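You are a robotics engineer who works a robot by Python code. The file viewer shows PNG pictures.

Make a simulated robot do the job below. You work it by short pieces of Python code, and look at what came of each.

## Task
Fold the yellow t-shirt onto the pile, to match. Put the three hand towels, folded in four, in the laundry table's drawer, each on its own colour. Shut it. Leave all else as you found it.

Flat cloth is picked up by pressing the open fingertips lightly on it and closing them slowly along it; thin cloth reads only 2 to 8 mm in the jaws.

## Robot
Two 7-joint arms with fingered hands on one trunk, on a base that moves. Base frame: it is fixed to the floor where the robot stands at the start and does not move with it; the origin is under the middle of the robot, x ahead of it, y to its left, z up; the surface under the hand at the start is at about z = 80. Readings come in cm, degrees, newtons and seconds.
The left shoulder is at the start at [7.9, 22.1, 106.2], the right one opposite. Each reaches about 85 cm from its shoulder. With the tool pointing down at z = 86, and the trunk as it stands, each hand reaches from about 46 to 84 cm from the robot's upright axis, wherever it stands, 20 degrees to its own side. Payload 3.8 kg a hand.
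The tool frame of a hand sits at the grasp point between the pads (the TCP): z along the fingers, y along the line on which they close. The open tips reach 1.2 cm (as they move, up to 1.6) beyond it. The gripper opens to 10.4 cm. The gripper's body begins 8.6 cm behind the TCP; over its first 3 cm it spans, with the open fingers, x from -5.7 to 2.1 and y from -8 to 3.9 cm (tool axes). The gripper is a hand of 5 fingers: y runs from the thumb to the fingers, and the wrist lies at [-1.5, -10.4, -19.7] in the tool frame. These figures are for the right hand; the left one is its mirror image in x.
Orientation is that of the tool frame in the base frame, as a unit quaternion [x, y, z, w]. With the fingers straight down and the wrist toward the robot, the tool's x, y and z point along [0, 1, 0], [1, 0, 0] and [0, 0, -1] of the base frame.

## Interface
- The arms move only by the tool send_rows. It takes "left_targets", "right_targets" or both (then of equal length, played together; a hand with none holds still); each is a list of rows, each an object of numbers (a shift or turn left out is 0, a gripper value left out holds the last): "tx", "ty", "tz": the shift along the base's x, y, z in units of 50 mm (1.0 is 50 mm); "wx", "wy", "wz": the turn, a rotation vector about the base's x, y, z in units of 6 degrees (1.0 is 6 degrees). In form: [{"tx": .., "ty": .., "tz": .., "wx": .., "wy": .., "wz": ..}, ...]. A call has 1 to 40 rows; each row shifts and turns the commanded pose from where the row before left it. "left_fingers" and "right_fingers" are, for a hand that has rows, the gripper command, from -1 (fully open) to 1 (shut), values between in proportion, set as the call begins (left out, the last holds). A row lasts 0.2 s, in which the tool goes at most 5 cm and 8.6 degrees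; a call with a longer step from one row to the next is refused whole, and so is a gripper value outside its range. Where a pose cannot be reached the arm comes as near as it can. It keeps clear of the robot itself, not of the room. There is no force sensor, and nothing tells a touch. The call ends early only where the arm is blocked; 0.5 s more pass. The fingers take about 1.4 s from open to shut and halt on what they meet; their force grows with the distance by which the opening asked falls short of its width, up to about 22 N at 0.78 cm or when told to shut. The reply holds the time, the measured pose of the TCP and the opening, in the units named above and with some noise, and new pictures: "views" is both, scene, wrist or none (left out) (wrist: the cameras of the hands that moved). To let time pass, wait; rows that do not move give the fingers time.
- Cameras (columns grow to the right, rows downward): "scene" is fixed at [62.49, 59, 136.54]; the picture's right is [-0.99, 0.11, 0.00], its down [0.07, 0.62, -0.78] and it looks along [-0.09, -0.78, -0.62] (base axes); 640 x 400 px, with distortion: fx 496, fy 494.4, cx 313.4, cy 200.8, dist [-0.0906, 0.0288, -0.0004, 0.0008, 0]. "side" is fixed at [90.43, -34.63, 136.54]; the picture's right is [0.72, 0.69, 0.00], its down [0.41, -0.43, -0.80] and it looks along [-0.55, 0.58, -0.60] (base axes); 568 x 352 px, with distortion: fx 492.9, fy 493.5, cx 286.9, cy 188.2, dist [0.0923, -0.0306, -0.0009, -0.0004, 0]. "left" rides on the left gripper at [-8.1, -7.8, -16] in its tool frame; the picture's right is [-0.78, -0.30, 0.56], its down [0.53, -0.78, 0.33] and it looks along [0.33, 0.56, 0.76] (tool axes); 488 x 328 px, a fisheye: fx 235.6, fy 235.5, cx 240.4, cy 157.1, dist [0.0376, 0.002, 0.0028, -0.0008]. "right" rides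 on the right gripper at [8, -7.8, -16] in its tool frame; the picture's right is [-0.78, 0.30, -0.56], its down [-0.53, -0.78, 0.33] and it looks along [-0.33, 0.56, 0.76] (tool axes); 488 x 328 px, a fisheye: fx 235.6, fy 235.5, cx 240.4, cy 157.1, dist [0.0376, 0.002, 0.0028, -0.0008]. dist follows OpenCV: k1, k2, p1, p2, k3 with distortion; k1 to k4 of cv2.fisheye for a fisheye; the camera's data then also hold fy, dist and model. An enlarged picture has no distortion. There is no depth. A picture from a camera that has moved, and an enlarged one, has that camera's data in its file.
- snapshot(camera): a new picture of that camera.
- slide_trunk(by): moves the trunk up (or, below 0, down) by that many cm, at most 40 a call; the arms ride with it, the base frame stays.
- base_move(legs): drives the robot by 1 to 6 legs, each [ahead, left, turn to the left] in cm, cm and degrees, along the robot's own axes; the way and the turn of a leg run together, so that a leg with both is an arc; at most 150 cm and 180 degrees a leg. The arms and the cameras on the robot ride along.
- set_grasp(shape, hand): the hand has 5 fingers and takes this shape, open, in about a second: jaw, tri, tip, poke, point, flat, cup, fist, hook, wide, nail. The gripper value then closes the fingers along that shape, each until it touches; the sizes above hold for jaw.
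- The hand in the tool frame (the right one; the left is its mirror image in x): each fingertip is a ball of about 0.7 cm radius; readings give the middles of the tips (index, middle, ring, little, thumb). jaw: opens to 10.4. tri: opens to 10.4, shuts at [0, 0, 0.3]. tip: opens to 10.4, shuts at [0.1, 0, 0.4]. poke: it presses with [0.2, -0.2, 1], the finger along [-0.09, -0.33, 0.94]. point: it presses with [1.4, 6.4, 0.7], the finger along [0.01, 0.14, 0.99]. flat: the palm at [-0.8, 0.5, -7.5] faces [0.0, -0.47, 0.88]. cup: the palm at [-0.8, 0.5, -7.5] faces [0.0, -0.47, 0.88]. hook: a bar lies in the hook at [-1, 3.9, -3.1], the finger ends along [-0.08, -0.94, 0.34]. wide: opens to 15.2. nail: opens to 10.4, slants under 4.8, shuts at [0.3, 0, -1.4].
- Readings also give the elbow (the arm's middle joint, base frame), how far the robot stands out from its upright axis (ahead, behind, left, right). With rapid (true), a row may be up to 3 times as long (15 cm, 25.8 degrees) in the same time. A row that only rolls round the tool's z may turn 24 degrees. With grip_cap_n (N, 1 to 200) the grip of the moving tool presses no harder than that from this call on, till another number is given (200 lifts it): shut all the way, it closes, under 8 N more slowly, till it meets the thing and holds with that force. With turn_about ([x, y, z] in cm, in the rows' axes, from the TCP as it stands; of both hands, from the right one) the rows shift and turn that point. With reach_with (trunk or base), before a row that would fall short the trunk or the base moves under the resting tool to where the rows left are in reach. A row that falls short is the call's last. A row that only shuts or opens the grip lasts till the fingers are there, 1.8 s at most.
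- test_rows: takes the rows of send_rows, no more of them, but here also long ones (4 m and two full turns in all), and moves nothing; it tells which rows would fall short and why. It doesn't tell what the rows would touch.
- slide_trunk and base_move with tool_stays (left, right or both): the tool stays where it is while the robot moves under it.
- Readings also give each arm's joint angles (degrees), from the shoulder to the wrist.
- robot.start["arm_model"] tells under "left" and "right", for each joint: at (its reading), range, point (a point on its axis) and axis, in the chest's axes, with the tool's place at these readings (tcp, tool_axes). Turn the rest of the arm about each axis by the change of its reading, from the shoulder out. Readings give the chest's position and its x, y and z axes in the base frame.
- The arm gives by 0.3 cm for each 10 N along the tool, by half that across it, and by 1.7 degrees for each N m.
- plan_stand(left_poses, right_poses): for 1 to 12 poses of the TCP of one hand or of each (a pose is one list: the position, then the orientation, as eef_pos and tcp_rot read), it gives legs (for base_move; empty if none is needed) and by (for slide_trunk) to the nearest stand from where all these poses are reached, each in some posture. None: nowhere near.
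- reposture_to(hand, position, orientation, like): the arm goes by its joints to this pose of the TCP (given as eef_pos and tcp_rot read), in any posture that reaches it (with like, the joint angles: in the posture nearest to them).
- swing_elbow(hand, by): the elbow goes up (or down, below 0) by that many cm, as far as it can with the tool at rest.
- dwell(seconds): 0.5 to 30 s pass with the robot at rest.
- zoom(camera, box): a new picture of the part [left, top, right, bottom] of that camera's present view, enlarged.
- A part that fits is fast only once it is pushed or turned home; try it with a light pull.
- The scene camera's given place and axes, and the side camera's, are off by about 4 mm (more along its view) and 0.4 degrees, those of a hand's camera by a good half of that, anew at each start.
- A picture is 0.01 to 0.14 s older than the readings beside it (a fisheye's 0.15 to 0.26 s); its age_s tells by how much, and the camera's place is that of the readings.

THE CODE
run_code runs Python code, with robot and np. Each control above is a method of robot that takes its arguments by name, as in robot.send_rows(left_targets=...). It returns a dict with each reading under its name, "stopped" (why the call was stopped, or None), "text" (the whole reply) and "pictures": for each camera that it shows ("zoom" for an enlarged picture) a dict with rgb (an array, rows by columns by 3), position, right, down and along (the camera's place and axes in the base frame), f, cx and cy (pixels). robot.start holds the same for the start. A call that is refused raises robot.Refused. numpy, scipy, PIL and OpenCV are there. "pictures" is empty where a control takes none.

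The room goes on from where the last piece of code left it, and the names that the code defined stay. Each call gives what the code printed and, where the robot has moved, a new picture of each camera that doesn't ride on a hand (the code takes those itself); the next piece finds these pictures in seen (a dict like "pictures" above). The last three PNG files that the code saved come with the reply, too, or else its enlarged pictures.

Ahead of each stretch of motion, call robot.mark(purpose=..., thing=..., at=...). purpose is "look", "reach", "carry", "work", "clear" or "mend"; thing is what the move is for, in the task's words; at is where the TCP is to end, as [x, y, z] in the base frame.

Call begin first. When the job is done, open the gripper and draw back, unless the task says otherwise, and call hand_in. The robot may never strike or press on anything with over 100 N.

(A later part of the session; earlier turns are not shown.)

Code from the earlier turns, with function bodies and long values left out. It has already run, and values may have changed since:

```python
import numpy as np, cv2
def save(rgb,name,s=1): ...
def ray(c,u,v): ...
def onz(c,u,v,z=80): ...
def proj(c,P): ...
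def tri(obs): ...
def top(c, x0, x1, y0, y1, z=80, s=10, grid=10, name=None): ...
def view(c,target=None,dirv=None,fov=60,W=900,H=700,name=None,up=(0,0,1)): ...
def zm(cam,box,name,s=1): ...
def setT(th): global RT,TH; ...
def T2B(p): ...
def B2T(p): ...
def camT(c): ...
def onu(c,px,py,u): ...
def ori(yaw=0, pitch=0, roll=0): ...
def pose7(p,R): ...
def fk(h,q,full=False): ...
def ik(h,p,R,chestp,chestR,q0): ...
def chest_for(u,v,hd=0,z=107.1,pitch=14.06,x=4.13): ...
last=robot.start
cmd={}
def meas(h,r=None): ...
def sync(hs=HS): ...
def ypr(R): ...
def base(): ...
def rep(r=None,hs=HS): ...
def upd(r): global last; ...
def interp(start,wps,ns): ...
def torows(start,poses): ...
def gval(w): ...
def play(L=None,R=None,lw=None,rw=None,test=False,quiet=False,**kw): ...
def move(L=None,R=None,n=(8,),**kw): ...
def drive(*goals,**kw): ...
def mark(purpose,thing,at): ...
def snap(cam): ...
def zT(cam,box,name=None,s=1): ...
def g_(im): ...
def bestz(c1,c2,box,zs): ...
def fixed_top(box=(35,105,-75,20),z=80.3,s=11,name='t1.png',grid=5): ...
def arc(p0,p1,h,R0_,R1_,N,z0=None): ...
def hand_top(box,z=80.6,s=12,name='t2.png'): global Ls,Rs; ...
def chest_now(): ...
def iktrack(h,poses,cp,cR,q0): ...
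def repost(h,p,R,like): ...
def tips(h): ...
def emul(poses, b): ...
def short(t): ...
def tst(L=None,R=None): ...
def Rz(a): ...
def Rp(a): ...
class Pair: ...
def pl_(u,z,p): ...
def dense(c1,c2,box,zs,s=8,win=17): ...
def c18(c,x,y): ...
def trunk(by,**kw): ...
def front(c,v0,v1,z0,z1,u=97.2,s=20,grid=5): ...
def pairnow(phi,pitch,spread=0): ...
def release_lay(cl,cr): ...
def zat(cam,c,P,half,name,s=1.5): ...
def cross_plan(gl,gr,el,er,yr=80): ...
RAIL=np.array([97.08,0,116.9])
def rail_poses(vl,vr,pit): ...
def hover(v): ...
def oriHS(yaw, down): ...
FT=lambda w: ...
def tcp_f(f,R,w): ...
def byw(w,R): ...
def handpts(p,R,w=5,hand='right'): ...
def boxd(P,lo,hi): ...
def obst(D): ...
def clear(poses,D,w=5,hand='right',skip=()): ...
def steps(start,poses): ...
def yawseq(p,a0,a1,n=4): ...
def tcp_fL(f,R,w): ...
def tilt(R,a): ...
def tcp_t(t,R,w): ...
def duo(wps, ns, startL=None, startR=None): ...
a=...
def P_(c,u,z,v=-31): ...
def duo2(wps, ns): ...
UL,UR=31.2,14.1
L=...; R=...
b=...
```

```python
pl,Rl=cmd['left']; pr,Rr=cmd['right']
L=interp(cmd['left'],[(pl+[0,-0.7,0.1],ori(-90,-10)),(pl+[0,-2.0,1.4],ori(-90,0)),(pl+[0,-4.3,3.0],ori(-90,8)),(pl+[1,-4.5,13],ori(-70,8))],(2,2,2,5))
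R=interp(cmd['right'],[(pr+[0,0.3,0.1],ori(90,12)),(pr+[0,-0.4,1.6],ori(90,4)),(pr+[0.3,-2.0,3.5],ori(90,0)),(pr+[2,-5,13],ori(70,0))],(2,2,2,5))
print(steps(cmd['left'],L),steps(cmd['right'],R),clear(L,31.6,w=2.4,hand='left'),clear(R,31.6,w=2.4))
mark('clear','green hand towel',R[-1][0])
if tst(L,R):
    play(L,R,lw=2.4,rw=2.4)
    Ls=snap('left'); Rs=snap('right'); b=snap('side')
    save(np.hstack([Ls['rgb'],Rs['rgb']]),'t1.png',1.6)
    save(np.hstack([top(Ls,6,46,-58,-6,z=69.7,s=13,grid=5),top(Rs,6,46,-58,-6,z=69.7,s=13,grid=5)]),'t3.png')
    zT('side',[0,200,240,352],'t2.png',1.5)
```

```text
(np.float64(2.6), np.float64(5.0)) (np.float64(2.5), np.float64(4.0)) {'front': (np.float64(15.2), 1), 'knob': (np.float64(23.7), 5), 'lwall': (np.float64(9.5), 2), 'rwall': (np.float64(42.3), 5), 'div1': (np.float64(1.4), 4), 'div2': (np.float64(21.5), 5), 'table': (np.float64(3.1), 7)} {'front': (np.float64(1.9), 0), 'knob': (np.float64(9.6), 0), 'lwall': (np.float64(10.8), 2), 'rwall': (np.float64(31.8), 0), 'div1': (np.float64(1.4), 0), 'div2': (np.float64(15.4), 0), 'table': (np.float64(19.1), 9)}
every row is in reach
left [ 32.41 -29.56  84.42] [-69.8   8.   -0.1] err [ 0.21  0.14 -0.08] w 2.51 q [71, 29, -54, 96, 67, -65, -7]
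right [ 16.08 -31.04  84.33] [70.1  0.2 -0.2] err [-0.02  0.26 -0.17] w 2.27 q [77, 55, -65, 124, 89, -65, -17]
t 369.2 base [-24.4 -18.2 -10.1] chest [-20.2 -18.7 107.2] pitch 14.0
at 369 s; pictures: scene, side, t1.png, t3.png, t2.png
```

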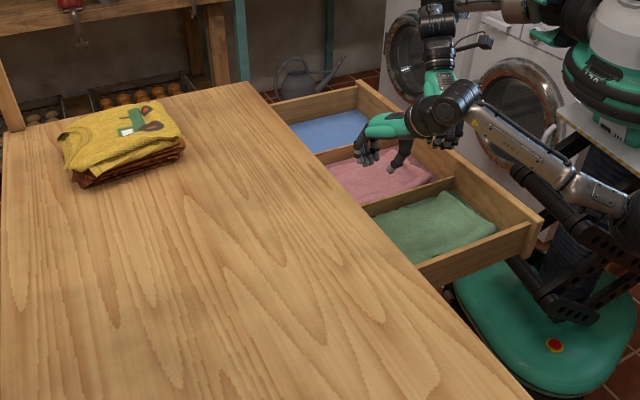

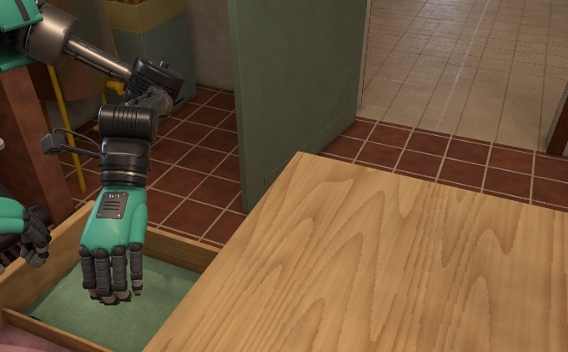

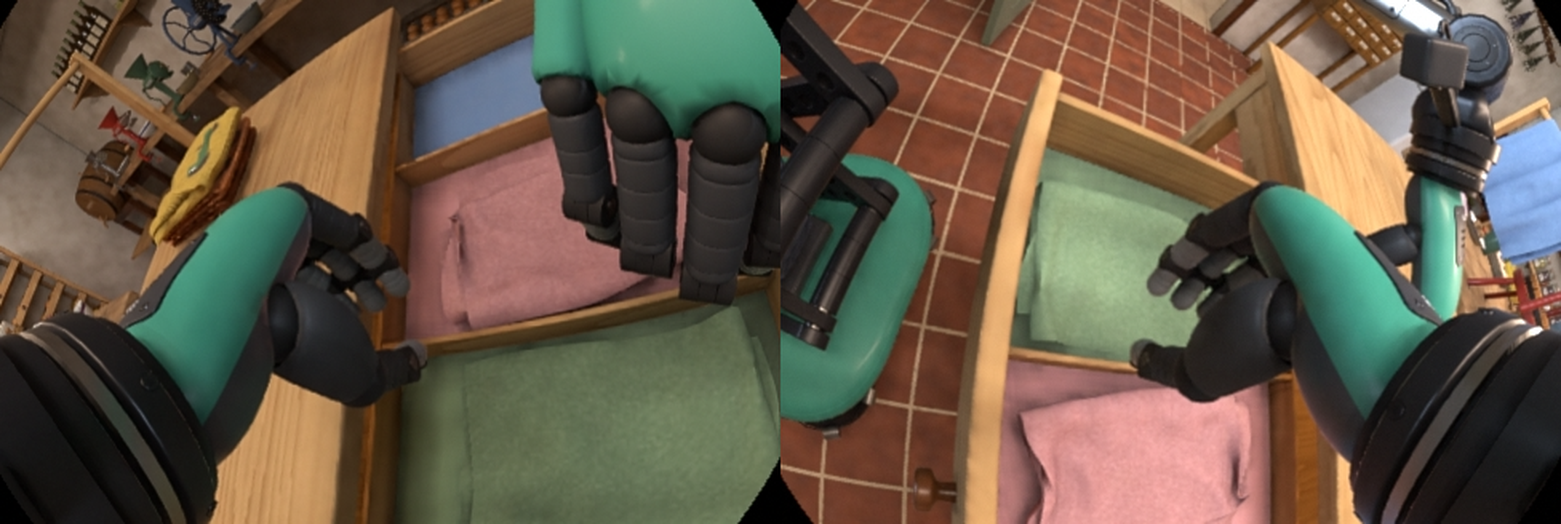

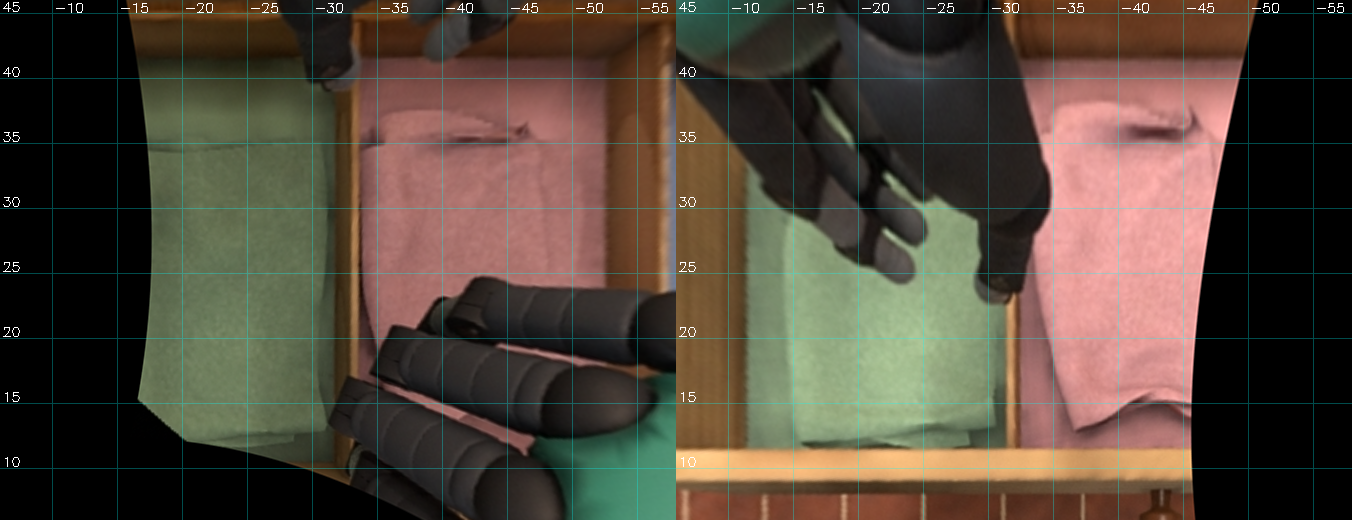

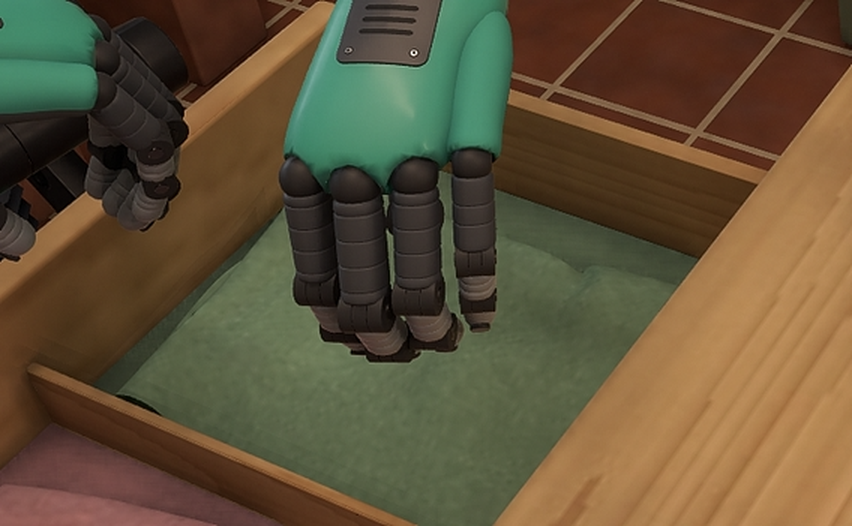

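```python
zp=zat('left',Ls,[33,-45,69.6],55,'t1.png',1.6)
save(top(zp,22,44,-56,-32,z=69.5,s=32,grid=5),'t2.png')
PIT=32; vl,vr=9.3,-9.7
OLr,ORr,gl,gr,th=rail_poses(vl,vr,PIT)
for bb in ((14.5,13,-8),(14.5,12,-4),(15,11,0),(14,14,-12)):
    cp,cR=chest_for(*bb)
    Lp=[(hover(vl),OLr),(th(-90,vl),OLr),(gl,OLr),(np.array([89,vl,138]),ori(-8,55))]; Rp_=[(hover(vr),ORr),(th(-90,vr),ORr),(gr,ORr),(np.array([89,vr,138]),ori(8,55))]
    print(bb,iktrack('left',Lp,cp,cR,[114,8,-53,37,44,-54,20])[:2],iktrack('right',Rp_,cp,cR,[120,11,-71,36,61,-50,22])[:2])
```

```text
(14.5, 13, -8) [(0.9, [127, -6, -56, 11, 43, -51, 22]), (0.1, [126, -11, -55, 2, 44, -46, 19])] [(3.0, [126, 1, -59, 11, 72, -45, -6]), (1.9, [122, 1, -60, 11, 72, -43, -7])]
(14.5, 12, -4) [(1.9, [127, -9, -58, 11, 46, -49, 22]), (0.8, [124, -9, -60, 11, 46, -47, 23])] [(1.7, [127, 5, -61, 11, 72, -47, -5]), (0.6, [123, 5, -61, 11, 73, -45, -6])]
(15, 11, 0) [(2.5, [127, -12, -58, 11, 48, -48, 22]), (1.5, [124, -12, -61, 11, 49, -45, 23])] [(0.1, [128, 8, -62, 11, 71, -50, -5]), (0.0, [120, 19, -65, 33, 67, -50, 8])]
(14, 14, -12) [(0.3, [127, -3, -56, 11, 41, -52, 22]), (0.0, [118, 6, -58, 32, 37, -57, 31])] [(4.7, [125, -2, -62, 11, 76, -43, -6]), (3.7, [122, -2, -63, 11, 77, -40, -7])]
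at 369 s; pictures: t1.png, t2.png
```

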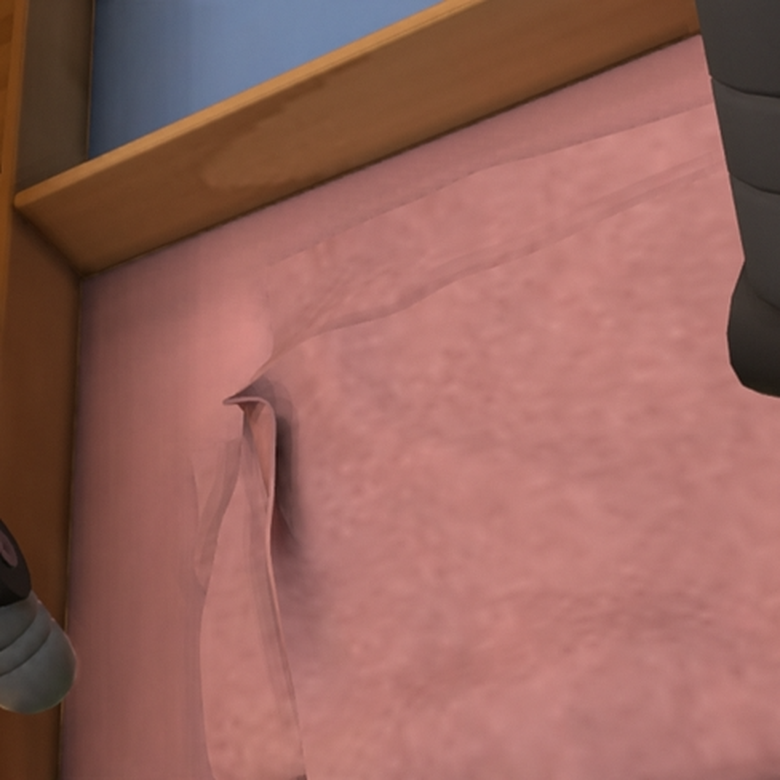

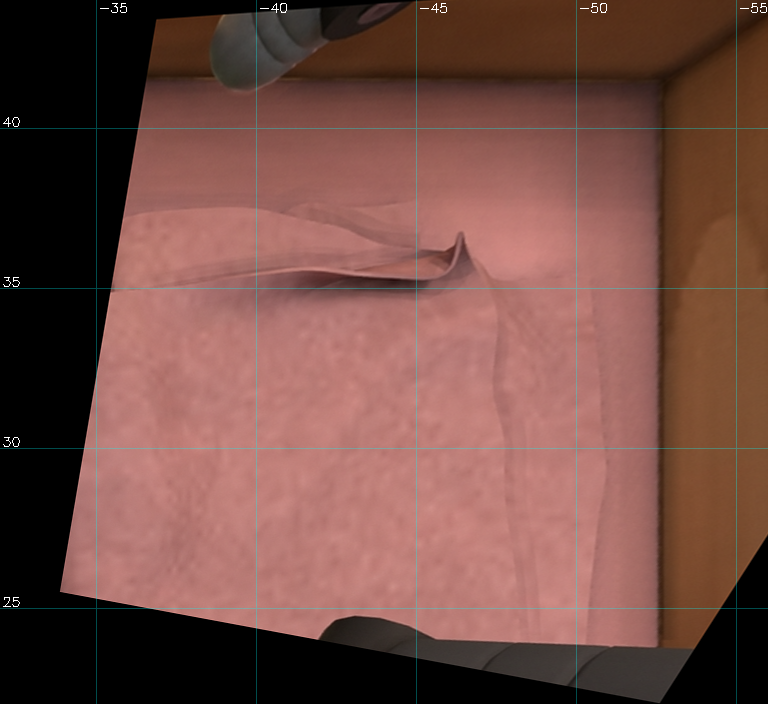

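```python
a=snap('scene'); zs=zT('scene',[440,180,640,400],'t1.png',1.5)
for PIT in (38,44):
  OLr,ORr,gl,gr,th=rail_poses(vl,vr,PIT)
  for bb in ((15.5,10,-3),(15.5,9,-2),(15.5,11,-4)):
    cp,cR=chest_for(*bb)
    Lp=[(hover(vl),OLr),(th(-90,vl),OLr)]; Rp_=[(hover(vr),ORr),(th(-90,vr),ORr)]
    print(PIT,bb,iktrack('left',Lp,cp,cR,[114,8,-53,37,44,-54,20]),iktrack('right',Rp_,cp,cR,[120,11,-71,36,61,-50,22]))
```

```text
38 (15.5, 10, -3) [(0.0, [121, -1, -56, 29, 37, -51, 29]), (0.0, [115, 4, -58, 40, 34, -52, 35])] [(0.0, [122, 16, -66, 34, 66, -46, 11]), (0.0, [117, 20, -68, 43, 63, -44, 17])]
38 (15.5, 9, -2) [(0.0, [121, -2, -55, 28, 38, -51, 28]), (0.0, [115, 3, -57, 39, 35, -51, 34])] [(0.0, [122, 17, -67, 37, 65, -46, 14]), (0.0, [117, 22, -69, 46, 61, -44, 20])]
38 (15.5, 11, -4) [(0.0, [121, -1, -56, 30, 37, -52, 30]), (0.0, [114, 4, -58, 41, 33, -53, 36])] [(0.0, [122, 13, -65, 30, 68, -45, 7]), (0.0, [117, 19, -67, 41, 64, -43, 14])]
44 (15.5, 10, -3) [(0.0, [115, 5, -56, 44, 29, -51, 37]), (0.0, [110, 8, -57, 50, 26, -51, 42])] [(0.0, [119, 22, -68, 47, 60, -41, 20]), (0.0, [114, 26, -69, 53, 56, -38, 26])]
44 (15.5, 9, -2) [(0.0, [115, 4, -56, 43, 30, -50, 36]), (0.0, [110, 8, -57, 50, 27, -50, 41])] [(0.0, [119, 24, -68, 49, 58, -41, 23]), (0.0, [114, 27, -69, 55, 54, -39, 28])]
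44 (15.5, 11, -4) [(0.0, [115, 5, -56, 44, 29, -52, 38]), (0.0, [110, 8, -58, 51, 25, -51, 43])] [(0.0, [119, 21, -67, 44, 62, -40, 17]), (0.0, [114, 24, -69, 51, 58, -37, 23])]
at 369 s; pictures: t1.png
```

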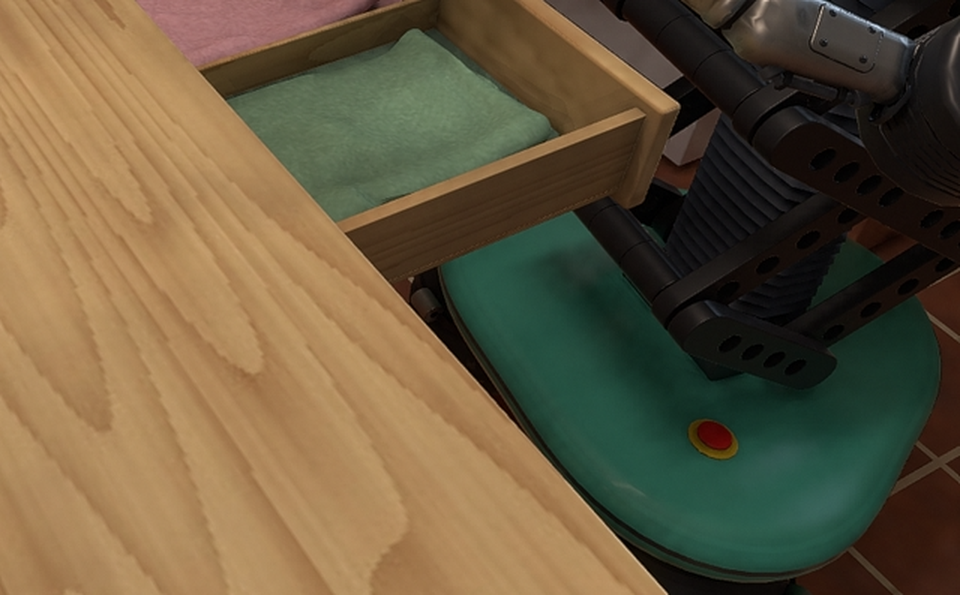

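```python
bb=base()
for pa,pb in (((795/1.5,140/1.5),(64,50)),((700/1.5,330/1.5),(68,118))):
    p,e=tri([(zs,)+pa,(Rs,)+pb]); print(p,e,Rz(-bb[2])@(p-[bb[0],bb[1],0]))
print(onz(zs,415/1.5,300/1.5,8), Rz(-bb[2])@(onz(zs,415/1.5,300/1.5,8)-[bb[0],bb[1],0]))
zr=zat('right',Rs,[44,15,40],70,'t2.png',1.5)
```

```text
[-7.06674611 -8.43375457 67.72278233] [0.28, 0.28] [15.37136338 12.61292381 67.72278233]
[-6.77015296 -8.59672068 44.19061226] [0.41, 0.41] [15.6919391  12.50449572 44.19061226]
[-10.26972488 -45.67962191   8.        ] [ 18.74970641 -24.61744693   8.        ]
at 369 s; pictures: t2.png
```

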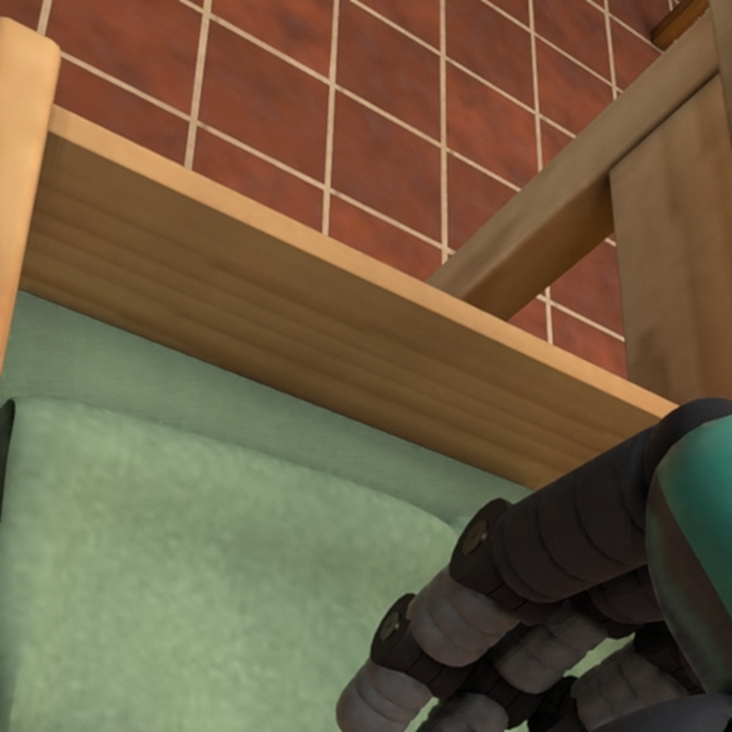

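```python
BR=(15,9,-2); PIT=40
OLr,ORr,gl,gr,th=rail_poses(vl,vr,PIT)
hl=emul([(np.array([85,vl+0.8,123]),OLr)],BR)[0]; hr=emul([(np.array([85,vr-0.8,123]),ORr)],BR)[0]
print(hl[0],hr[0])
L=interp(cmd['left'],[(np.array([39,-22,100]),ori(-42,18)),hl],(6,8)); R=interp(cmd['right'],[(np.array([27,-44,100]),ori(32,14)),hr],(6,8))
print(steps(cmd['left'],L),steps(cmd['right'],R))
L2=interp(hl,emul([(hover(vl),OLr),(th(-90,vl),OLr),(gl,OLr)],BR),(4,3,2)); R2=interp(hr,emul([(hover(vr),ORr),(th(-90,vr),ORr),(gr,ORr)],BR),(4,3,2))
tst(L+L2,R+R2)
```

```text
[ 45.04485801 -26.92965271 123.        ] [ 42.14229263 -47.32414006 123.        ]
(np.float64(3.7), np.float64(4.9)) (np.float64(4.5), np.float64(6.7))
every row is in reach
at 369 s; pictures: scene, side
```

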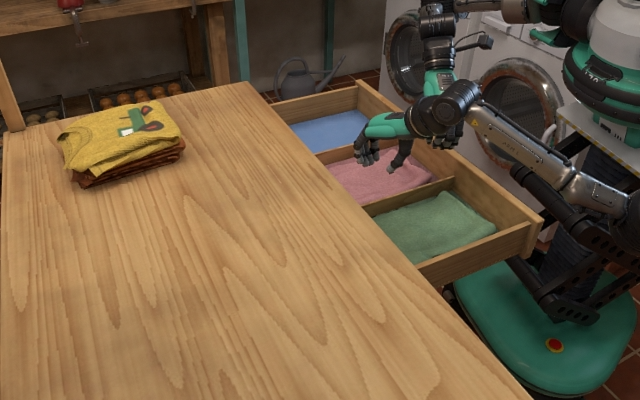

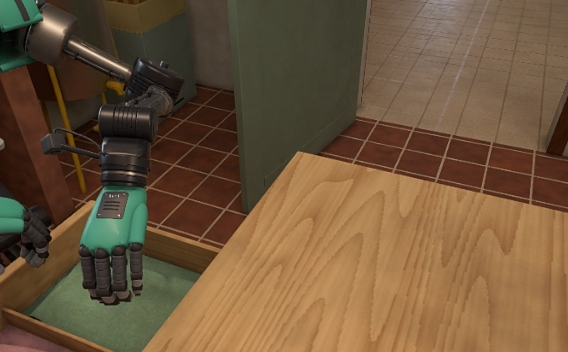

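```python
mark('reach','blue hand towel',gl)
play(L,R,lw=5,rw=5)
drive((-13,10,-5),BR)
Ls=snap('left'); Rs=snap('right')
save(np.hstack([Ls['rgb'],Rs['rgb']]),'t1.png',1.6)
save(np.hstack([front(Ls,-22,22,86,124,u=96,s=16),front(Rs,-22,22,86,124,u=96,s=16)]),'t3.png')
```

```text
left [ 45.18 -26.86 122.99] [-14.   40.2  -3.3] err [ 0.13  0.07 -0.01] w 4.87 q [105, 16, -47, 82, 26, -77, 42]
right [ 42.11 -47.14 122.92] [-2.1 39.9  3.2] err [-0.04  0.18 -0.08] w 4.75 q [109, 40, -53, 87, 50, -64, 34]
t 372.5 base [-24.4 -18.2 -10.1] chest [-20.3 -18.8 107.2] pitch 14.0
STOPPED stopped in leg 2: the robot was blocked (the scanner: something stands in the base's way); the commanded pose is now the measured one
left [ 82.51   9.81 122.94] [-6.4 40.1 -3.1] err [0. 0. 0.] w 4.87 q [105, 16, -47, 82, 26, -77, 42]
right [ 82.34 -10.63 122.87] [ 5.6 39.9  3.3] err [0. 0. 0.] w 4.75 q [109, 40, -53, 87, 50, -63, 34]
t 381.2 base [12.8  9.  -2.5] chest [ 16.5   9.  107.2] pitch 14.0
at 381 s; pictures: scene, side, t1.png, t3.png
```

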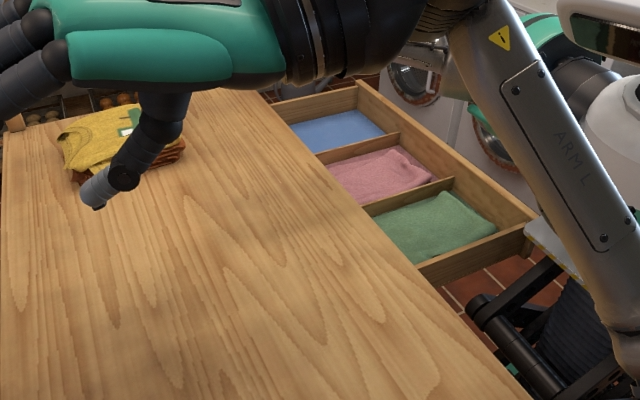

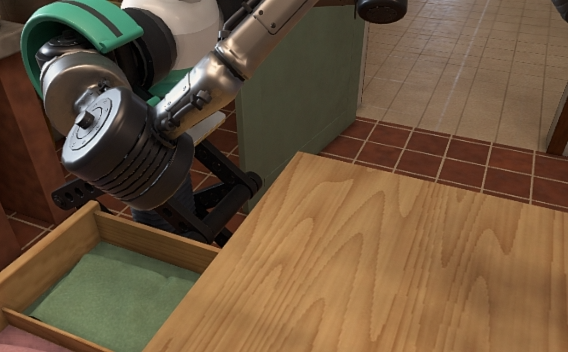

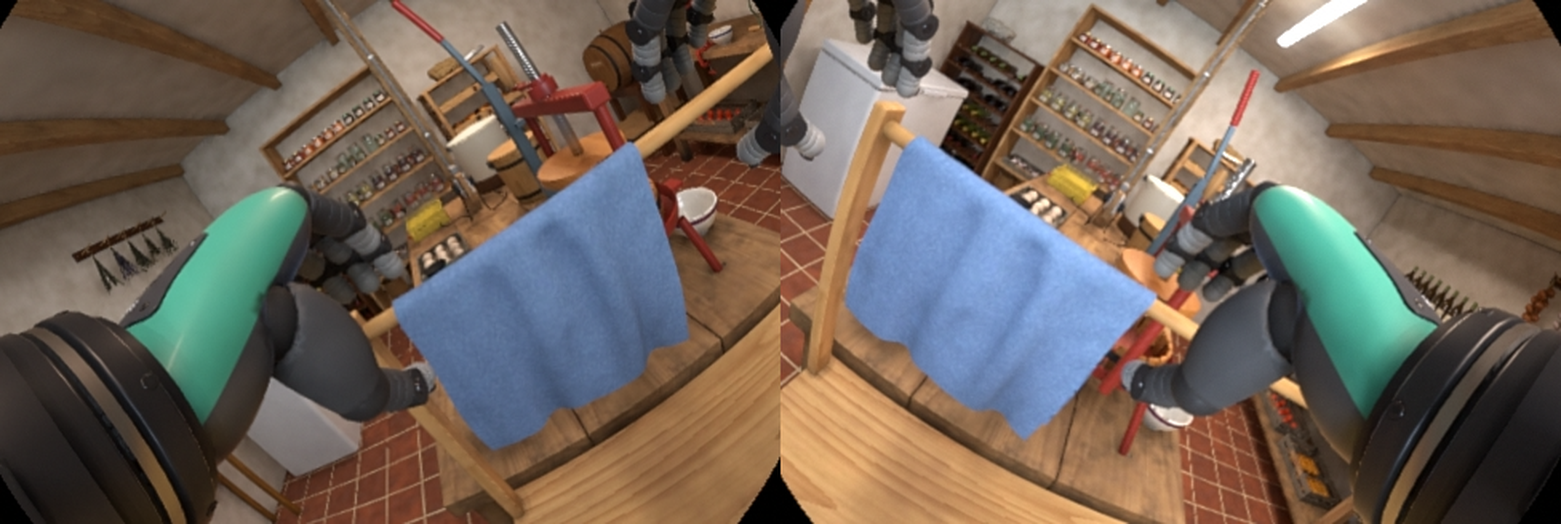

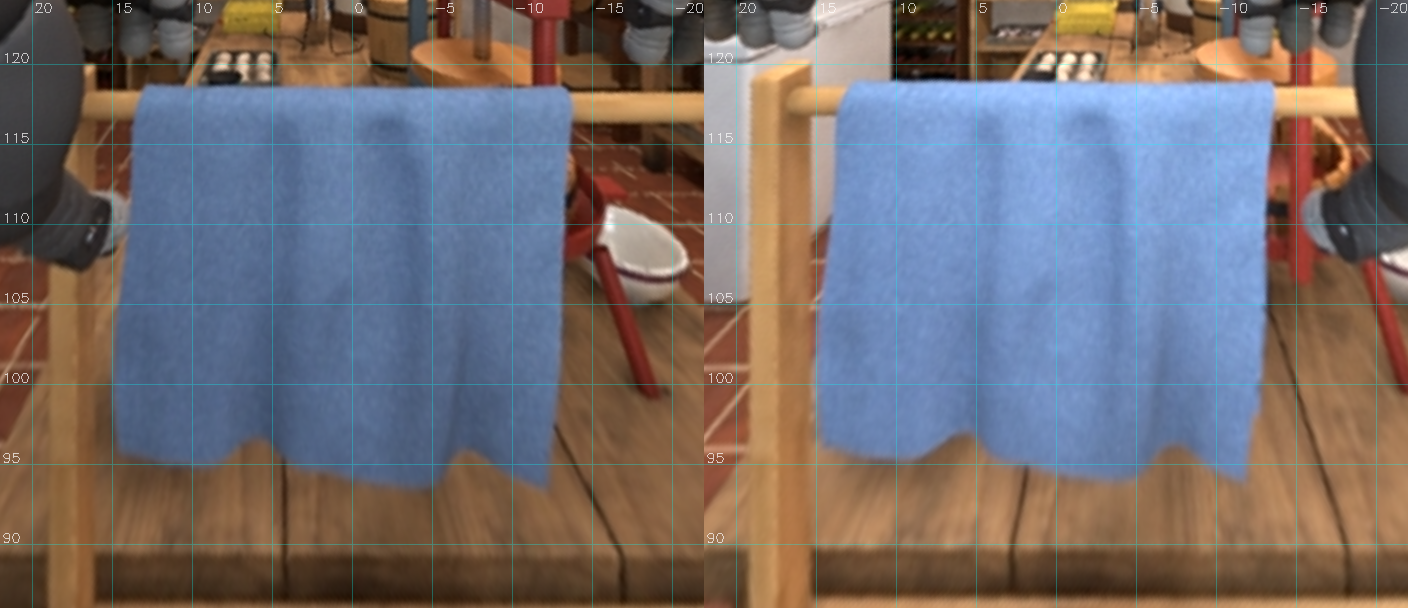

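```python
PIT=48; vl,vr=9.5,-9.9
OLr,ORr,_,_,th=rail_poses(vl,vr,PIT)
zt=ori(0,PIT)[:,2]; yt=ori(0,PIT)[:,1]
gl=RAIL+[0,vl,0]-0.49*zt+0.155*yt; gr=RAIL+[0,vr,0]-0.49*zt+0.155*yt
print(RAIL,gl,th(-15,vl),th(-125,vl))
hvL=th(-15,vl)+[-1.0,0,1.8]; hvR=th(-70,vr,2.6)+[-1.0,0,1.5]
L=interp(cmd['left'],[(hvL+[-4,0,0.8],OLr),(hvL,OLr)],(4,3)); R=interp(cmd['right'],[(hvR+[-4,0,0.8],ORr),(hvR,ORr)],(4,3))
L2=interp(L[-1],[(th(a_,vl),OLr) for a_ in (-15,-45,-75,-100,-125)],(2,2,2,1,2)); R2=interp(R[-1],[(th(a_,vr,r_),ORr) for a_,r_ in ((-75,2.6),(-90,2.5),(-105,2.4),(-112,2.3),(-123,2.1))],(2,2,2,1,2))
cp,cR=chest_for(*base())
print(iktrack('left',[L[-1],L2[1],L2[3],L2[-1]],cp,cR,last['left_joint angles'])); print(iktrack('right',[R[-1],R2[1],R2[-1]],cp,cR,last['right_joint angles']))
ok=tst(L+L2,R+R2)
zl=zat('left',Ls,[97,14,117.5],30,'t1.png',1.2); zr=zat('right',Rs,[97,14,117.5],30,'t2.png',1.2)
```

```text
[ 97.08   0.   116.9 ] [ 96.81957428   9.5        117.34306145] [ 98.57851134   9.5        120.9254478 ] [ 97.70999519   9.5        118.53921929]
[(0.0, [114, 0, -49, 32, 23, -41, 33]), (0.0, [113, -1, -50, 29, 23, -38, 33]), (0.0, [111, 1, -50, 37, 21, -41, 35]), (0.0, [107, 4, -51, 43, 19, -42, 38])]
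[(0.0, [111, 22, -57, 51, 47, -39, 22]), (0.0, [109, 21, -57, 50, 47, -37, 22]), (0.0, [108, 21, -57, 49, 46, -34, 22])]
every row is in reach
at 381 s; pictures: scene, side, t1.png, t2.png
```

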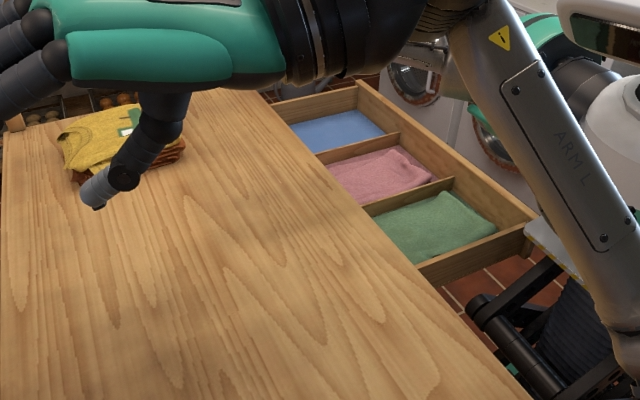

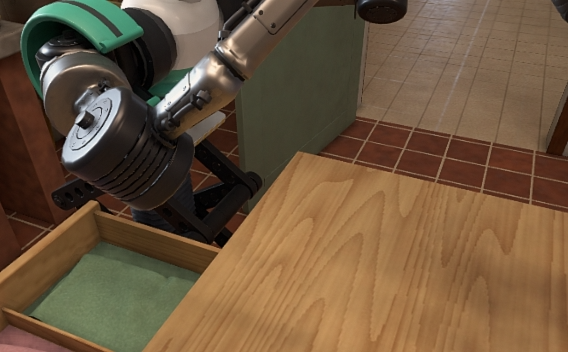

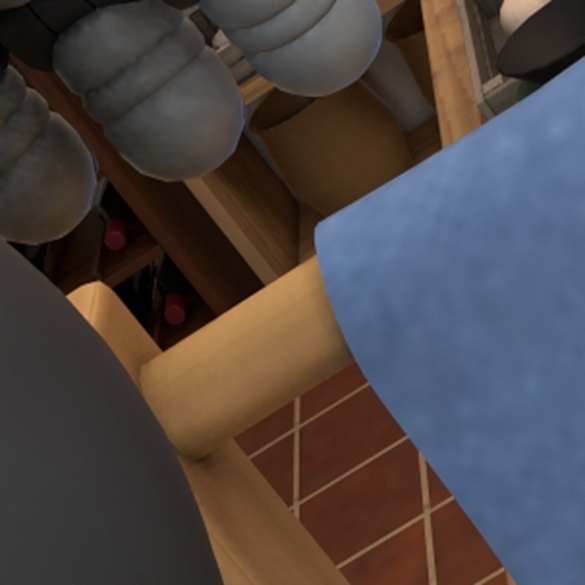

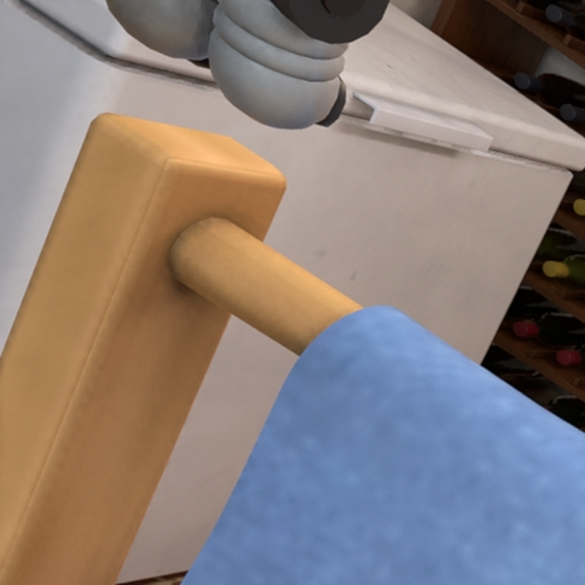

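```python
mark('reach','blue hand towel',gl)
play(L+L2,R+R2,lw=5,rw=5)
print(tips('left')[[0,1,4]],tips('right')[[0,1,4]])
Ls=snap('left'); Rs=snap('right')
save(np.hstack([Ls['rgb'],Rs['rgb']]),'t1.png',1.6)
save(np.hstack([front(Ls,-22,22,86,124,u=96,s=16),front(Rs,-22,22,86,124,u=96,s=16)]),'t3.png')
```

```text
left [ 97.6    9.55 118.56] [-6.  48.  -3.1] err [-0.11  0.05  0.02] w 5.05 q [110, 4, -59, 41, 24, -40, 42]
right [ 97.23 -10.01 118.31] [ 6.  48.1  3.2] err [ 0.01 -0.11  0.03] w 4.75 q [107, 21, -57, 49, 46, -34, 21]
t 384.8 base [12.8  9.  -2.5] chest [ 16.5   9.  107.2] pitch 14.0
[[ 99.97   8.67 120.8 ]
 [100.25  10.41 120.66]
 [ 95.54   9.8  115.87]] [[ 99.58  -9.14 120.46]
 [ 99.8  -10.78 120.38]
 [ 95.23 -10.17 115.75]]
at 385 s; pictures: scene, side, t1.png, t3.png
```

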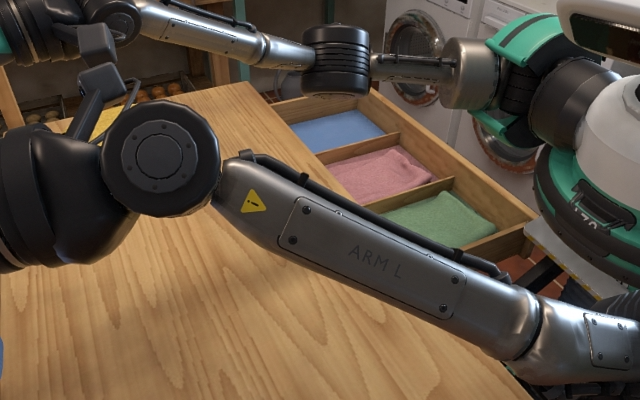

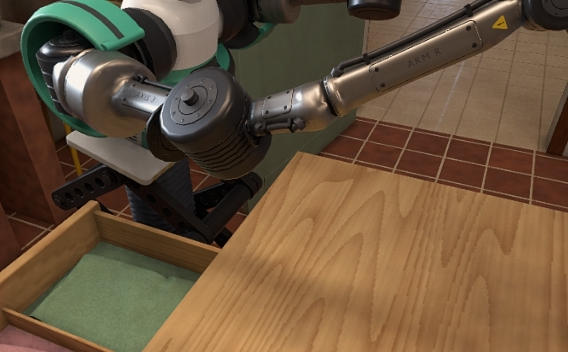

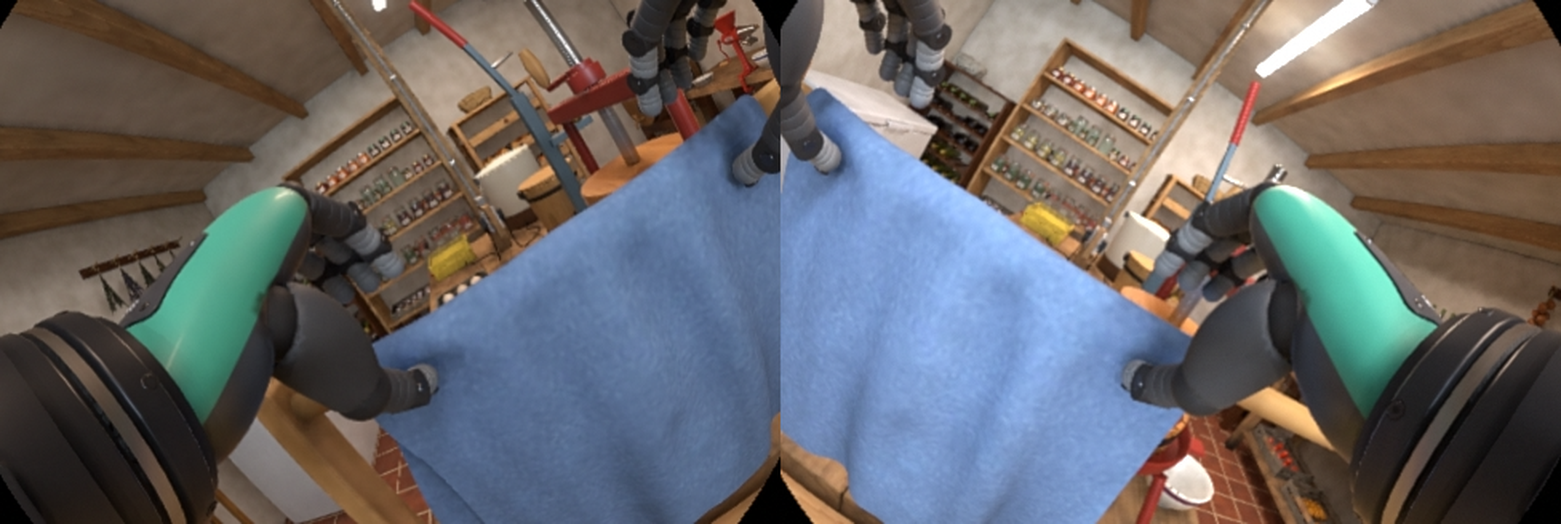

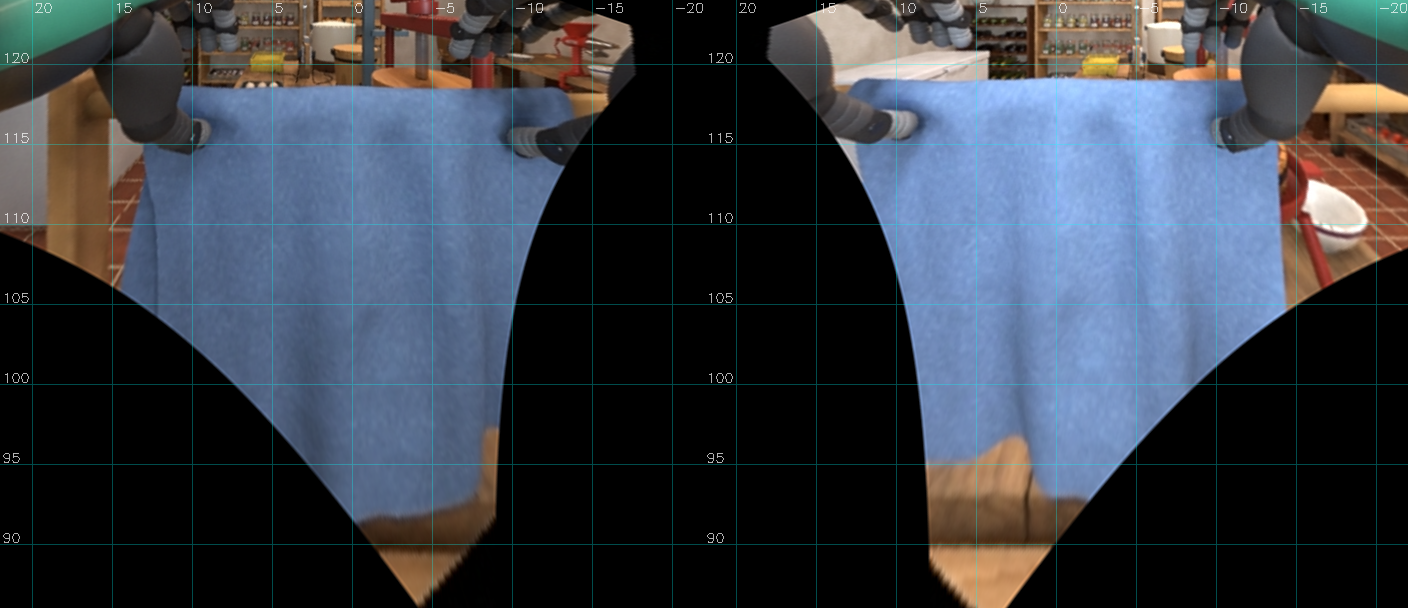

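```python
import time; time.sleep(1.5)
Ls=snap('left'); Rs=snap('right')
save(np.hstack([front(Ls,-22,22,86,124,u=96,s=16),front(Rs,-22,22,86,124,u=96,s=16)]),'t3.png')
a=snap('scene'); zs=zT('scene',[0,300,100,400],'t1.png',1.2)
print(Ls['position'],Rs['position'])
```

```text
[ 79.7906028    4.35249411 123.73      ] [ 79.19072253  -4.75136462 123.62      ]
at 387 s; pictures: t3.png, t1.png
```

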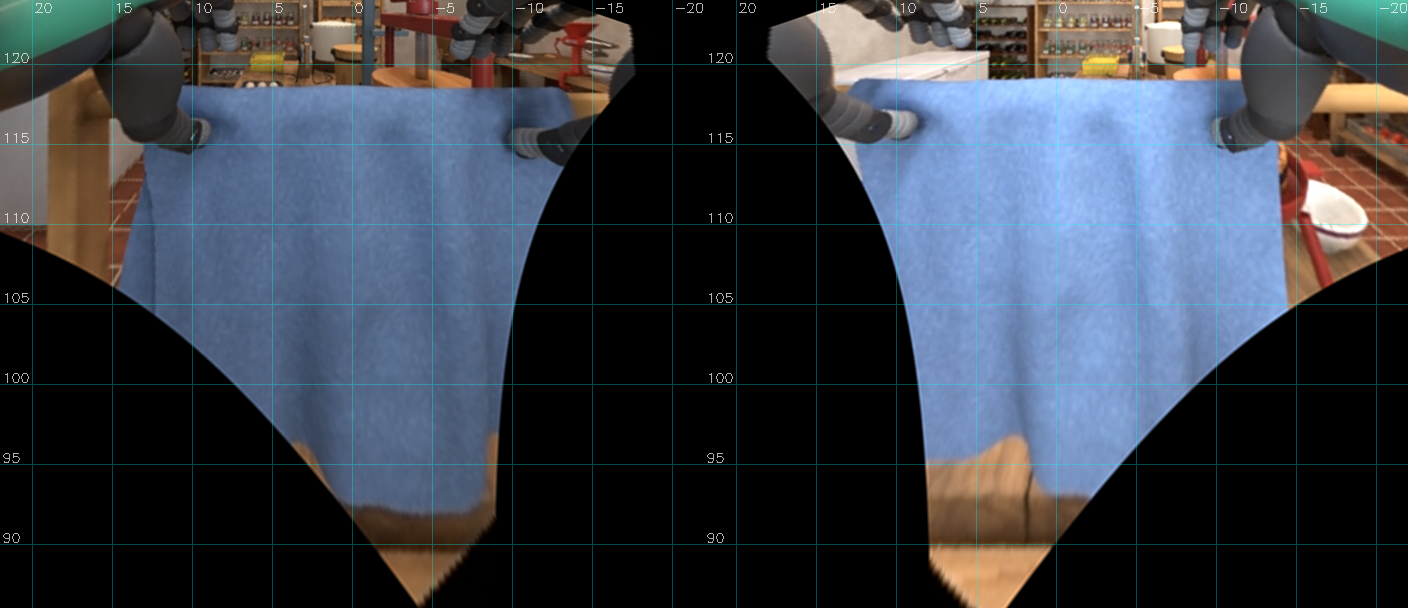

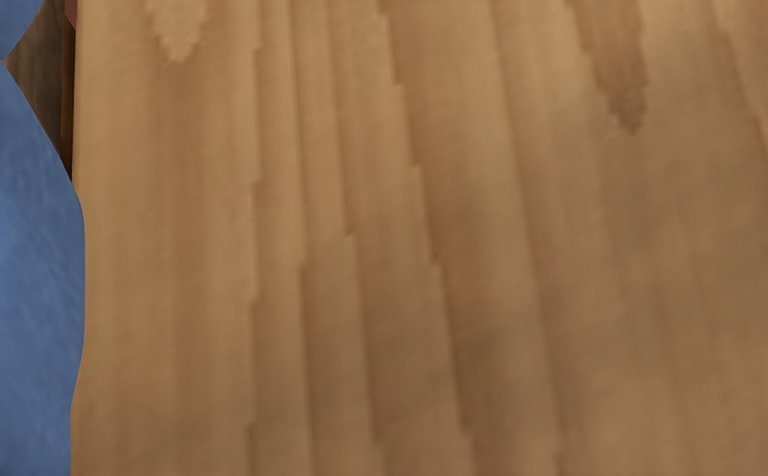

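```python
L=[(th(a_,vl,r_),OLr) for a_,r_ in ((-110,1.55),(-95,1.55),(-81,1.55),(-81,2.3),(-103,2.3),(-118,2.2),(-123,2.1))]
R=[(th(a_,vr,r_),ORr) for a_,r_ in ((-100,2.3),(-79,2.2),(-79,1.55),(-92,1.55),(-105,1.55),(-117,1.55),(-123,1.55))]
mark('mend','blue hand towel',gl)
play(L,R,lw=5,rw=5)
time.sleep(1.0)
Ls=snap('left'); Rs=snap('right')
save(np.hstack([front(Ls,-22,22,86,124,u=96,s=16),front(Rs,-22,22,86,124,u=96,s=16)]),'t3.png')
```

```text
left [ 97.29   9.65 118.29] [-6.  48.  -3.1] err [0.07 0.15 0.01] w 5.0 q [109, 6, -58, 44, 23, -41, 43]
right [ 97.65  -9.87 118.49] [ 5.9 48.2  3.3] err [-0.03  0.03 -0.09] w 4.8 q [108, 20, -56, 45, 48, -34, 19]
t 388.5 base [12.8  9.  -2.5] chest [ 16.5   9.  107.2] pitch 14.0
at 389 s; pictures: scene, side, t3.png
```

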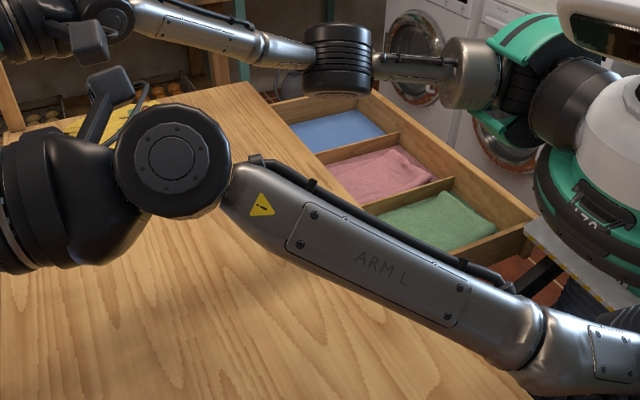

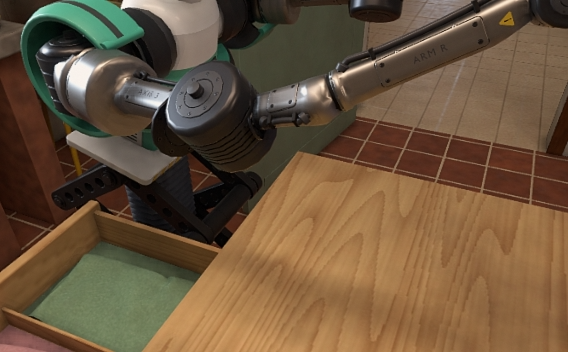

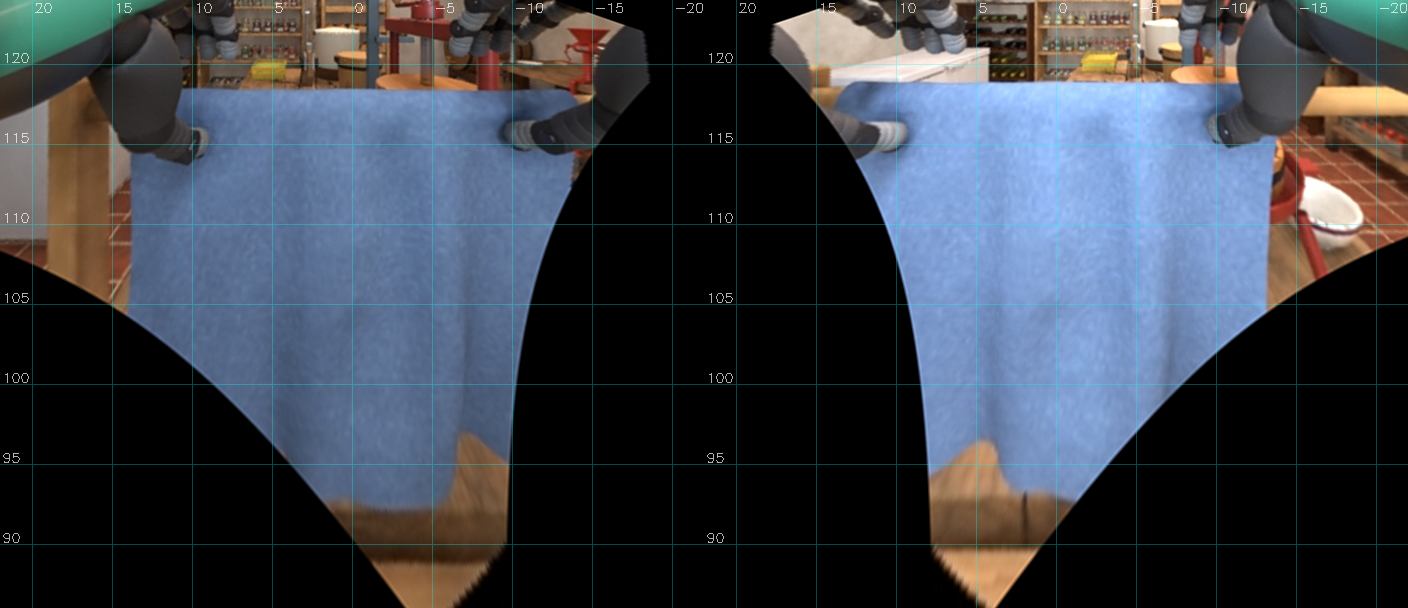

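```python
mark('reach','blue hand towel',gl)
move([(gl,OLr)],[(gr,ORr)],n=(7,),lw=0,rw=0,grip_cap_n=5)
print(tips('left')[[0,1,4]],tips('right')[[0,1,4]])
Ls=snap('left'); Rs=snap('right')
save(np.hstack([Ls['rgb'],Rs['rgb']]),'t1.png',1.5)
up=-ori(0,PIT)[:,2]*2.4
mark('carry','blue hand towel',gl+up)
L=[(gl+up*(i+1)/9,OLr) for i in range(9)]; R=[(gr+up*(i+1)/9,ORr) for i in range(9)]
play(L,R,lw=0,rw=0,grip_cap_n=5)
print(tips('left')[[0,1,4]],tips('right')[[0,1,4]])
Ls=snap('left'); Rs=snap('right')
save(np.hstack([Ls['rgb'],Rs['rgb']]),'t2.png',1.5)
```

```text
left [ 96.82   9.52 117.73] [-6.  48.4 -3.1] err [-0.    0.02  0.39] w 0.65 q [107, 8, -58, 48, 21, -42, 45]
right [ 96.71  -9.99 117.8 ] [ 6.4 48.7  3. ] err [-0.11 -0.09  0.46] w 0.69 q [106, 23, -56, 52, 44, -34, 23]
t 391.0 base [12.8  9.1 -2.5] chest [ 16.6   9.  107.3] pitch 13.9
[[ 98.04   8.66 118.32]
 [ 98.18  10.48 118.29]
 [ 95.75   9.58 115.92]] [[ 97.82  -9.31 118.48]
 [ 98.22 -11.   118.28]
 [ 95.8  -10.18 116.11]]
left [ 95.16   9.47 119.06] [-6.  48.1 -3.2] err [ 0.12 -0.03  0.11] w 0.14 q [107, 10, -58, 54, 21, -47, 45]
right [ 94.98  -9.96 119.01] [ 6.  48.1  3.2] err [-0.05 -0.06  0.06] w 0.65 q [105, 26, -55, 58, 43, -39, 26]
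t 393.7 base [12.8  9.  -2.5] chest [ 16.6   8.9 107.2] pitch 14.0
[[ 95.76   8.76 119.28]
 [ 96.01  10.43 119.12]
 [ 94.81   9.48 118.38]] [[ 95.54  -9.38 119.21]
 [ 95.96 -10.91 119.45]
 [ 94.61  -9.96 118.27]]
at 394 s; pictures: scene, side, t1.png, t2.png
```

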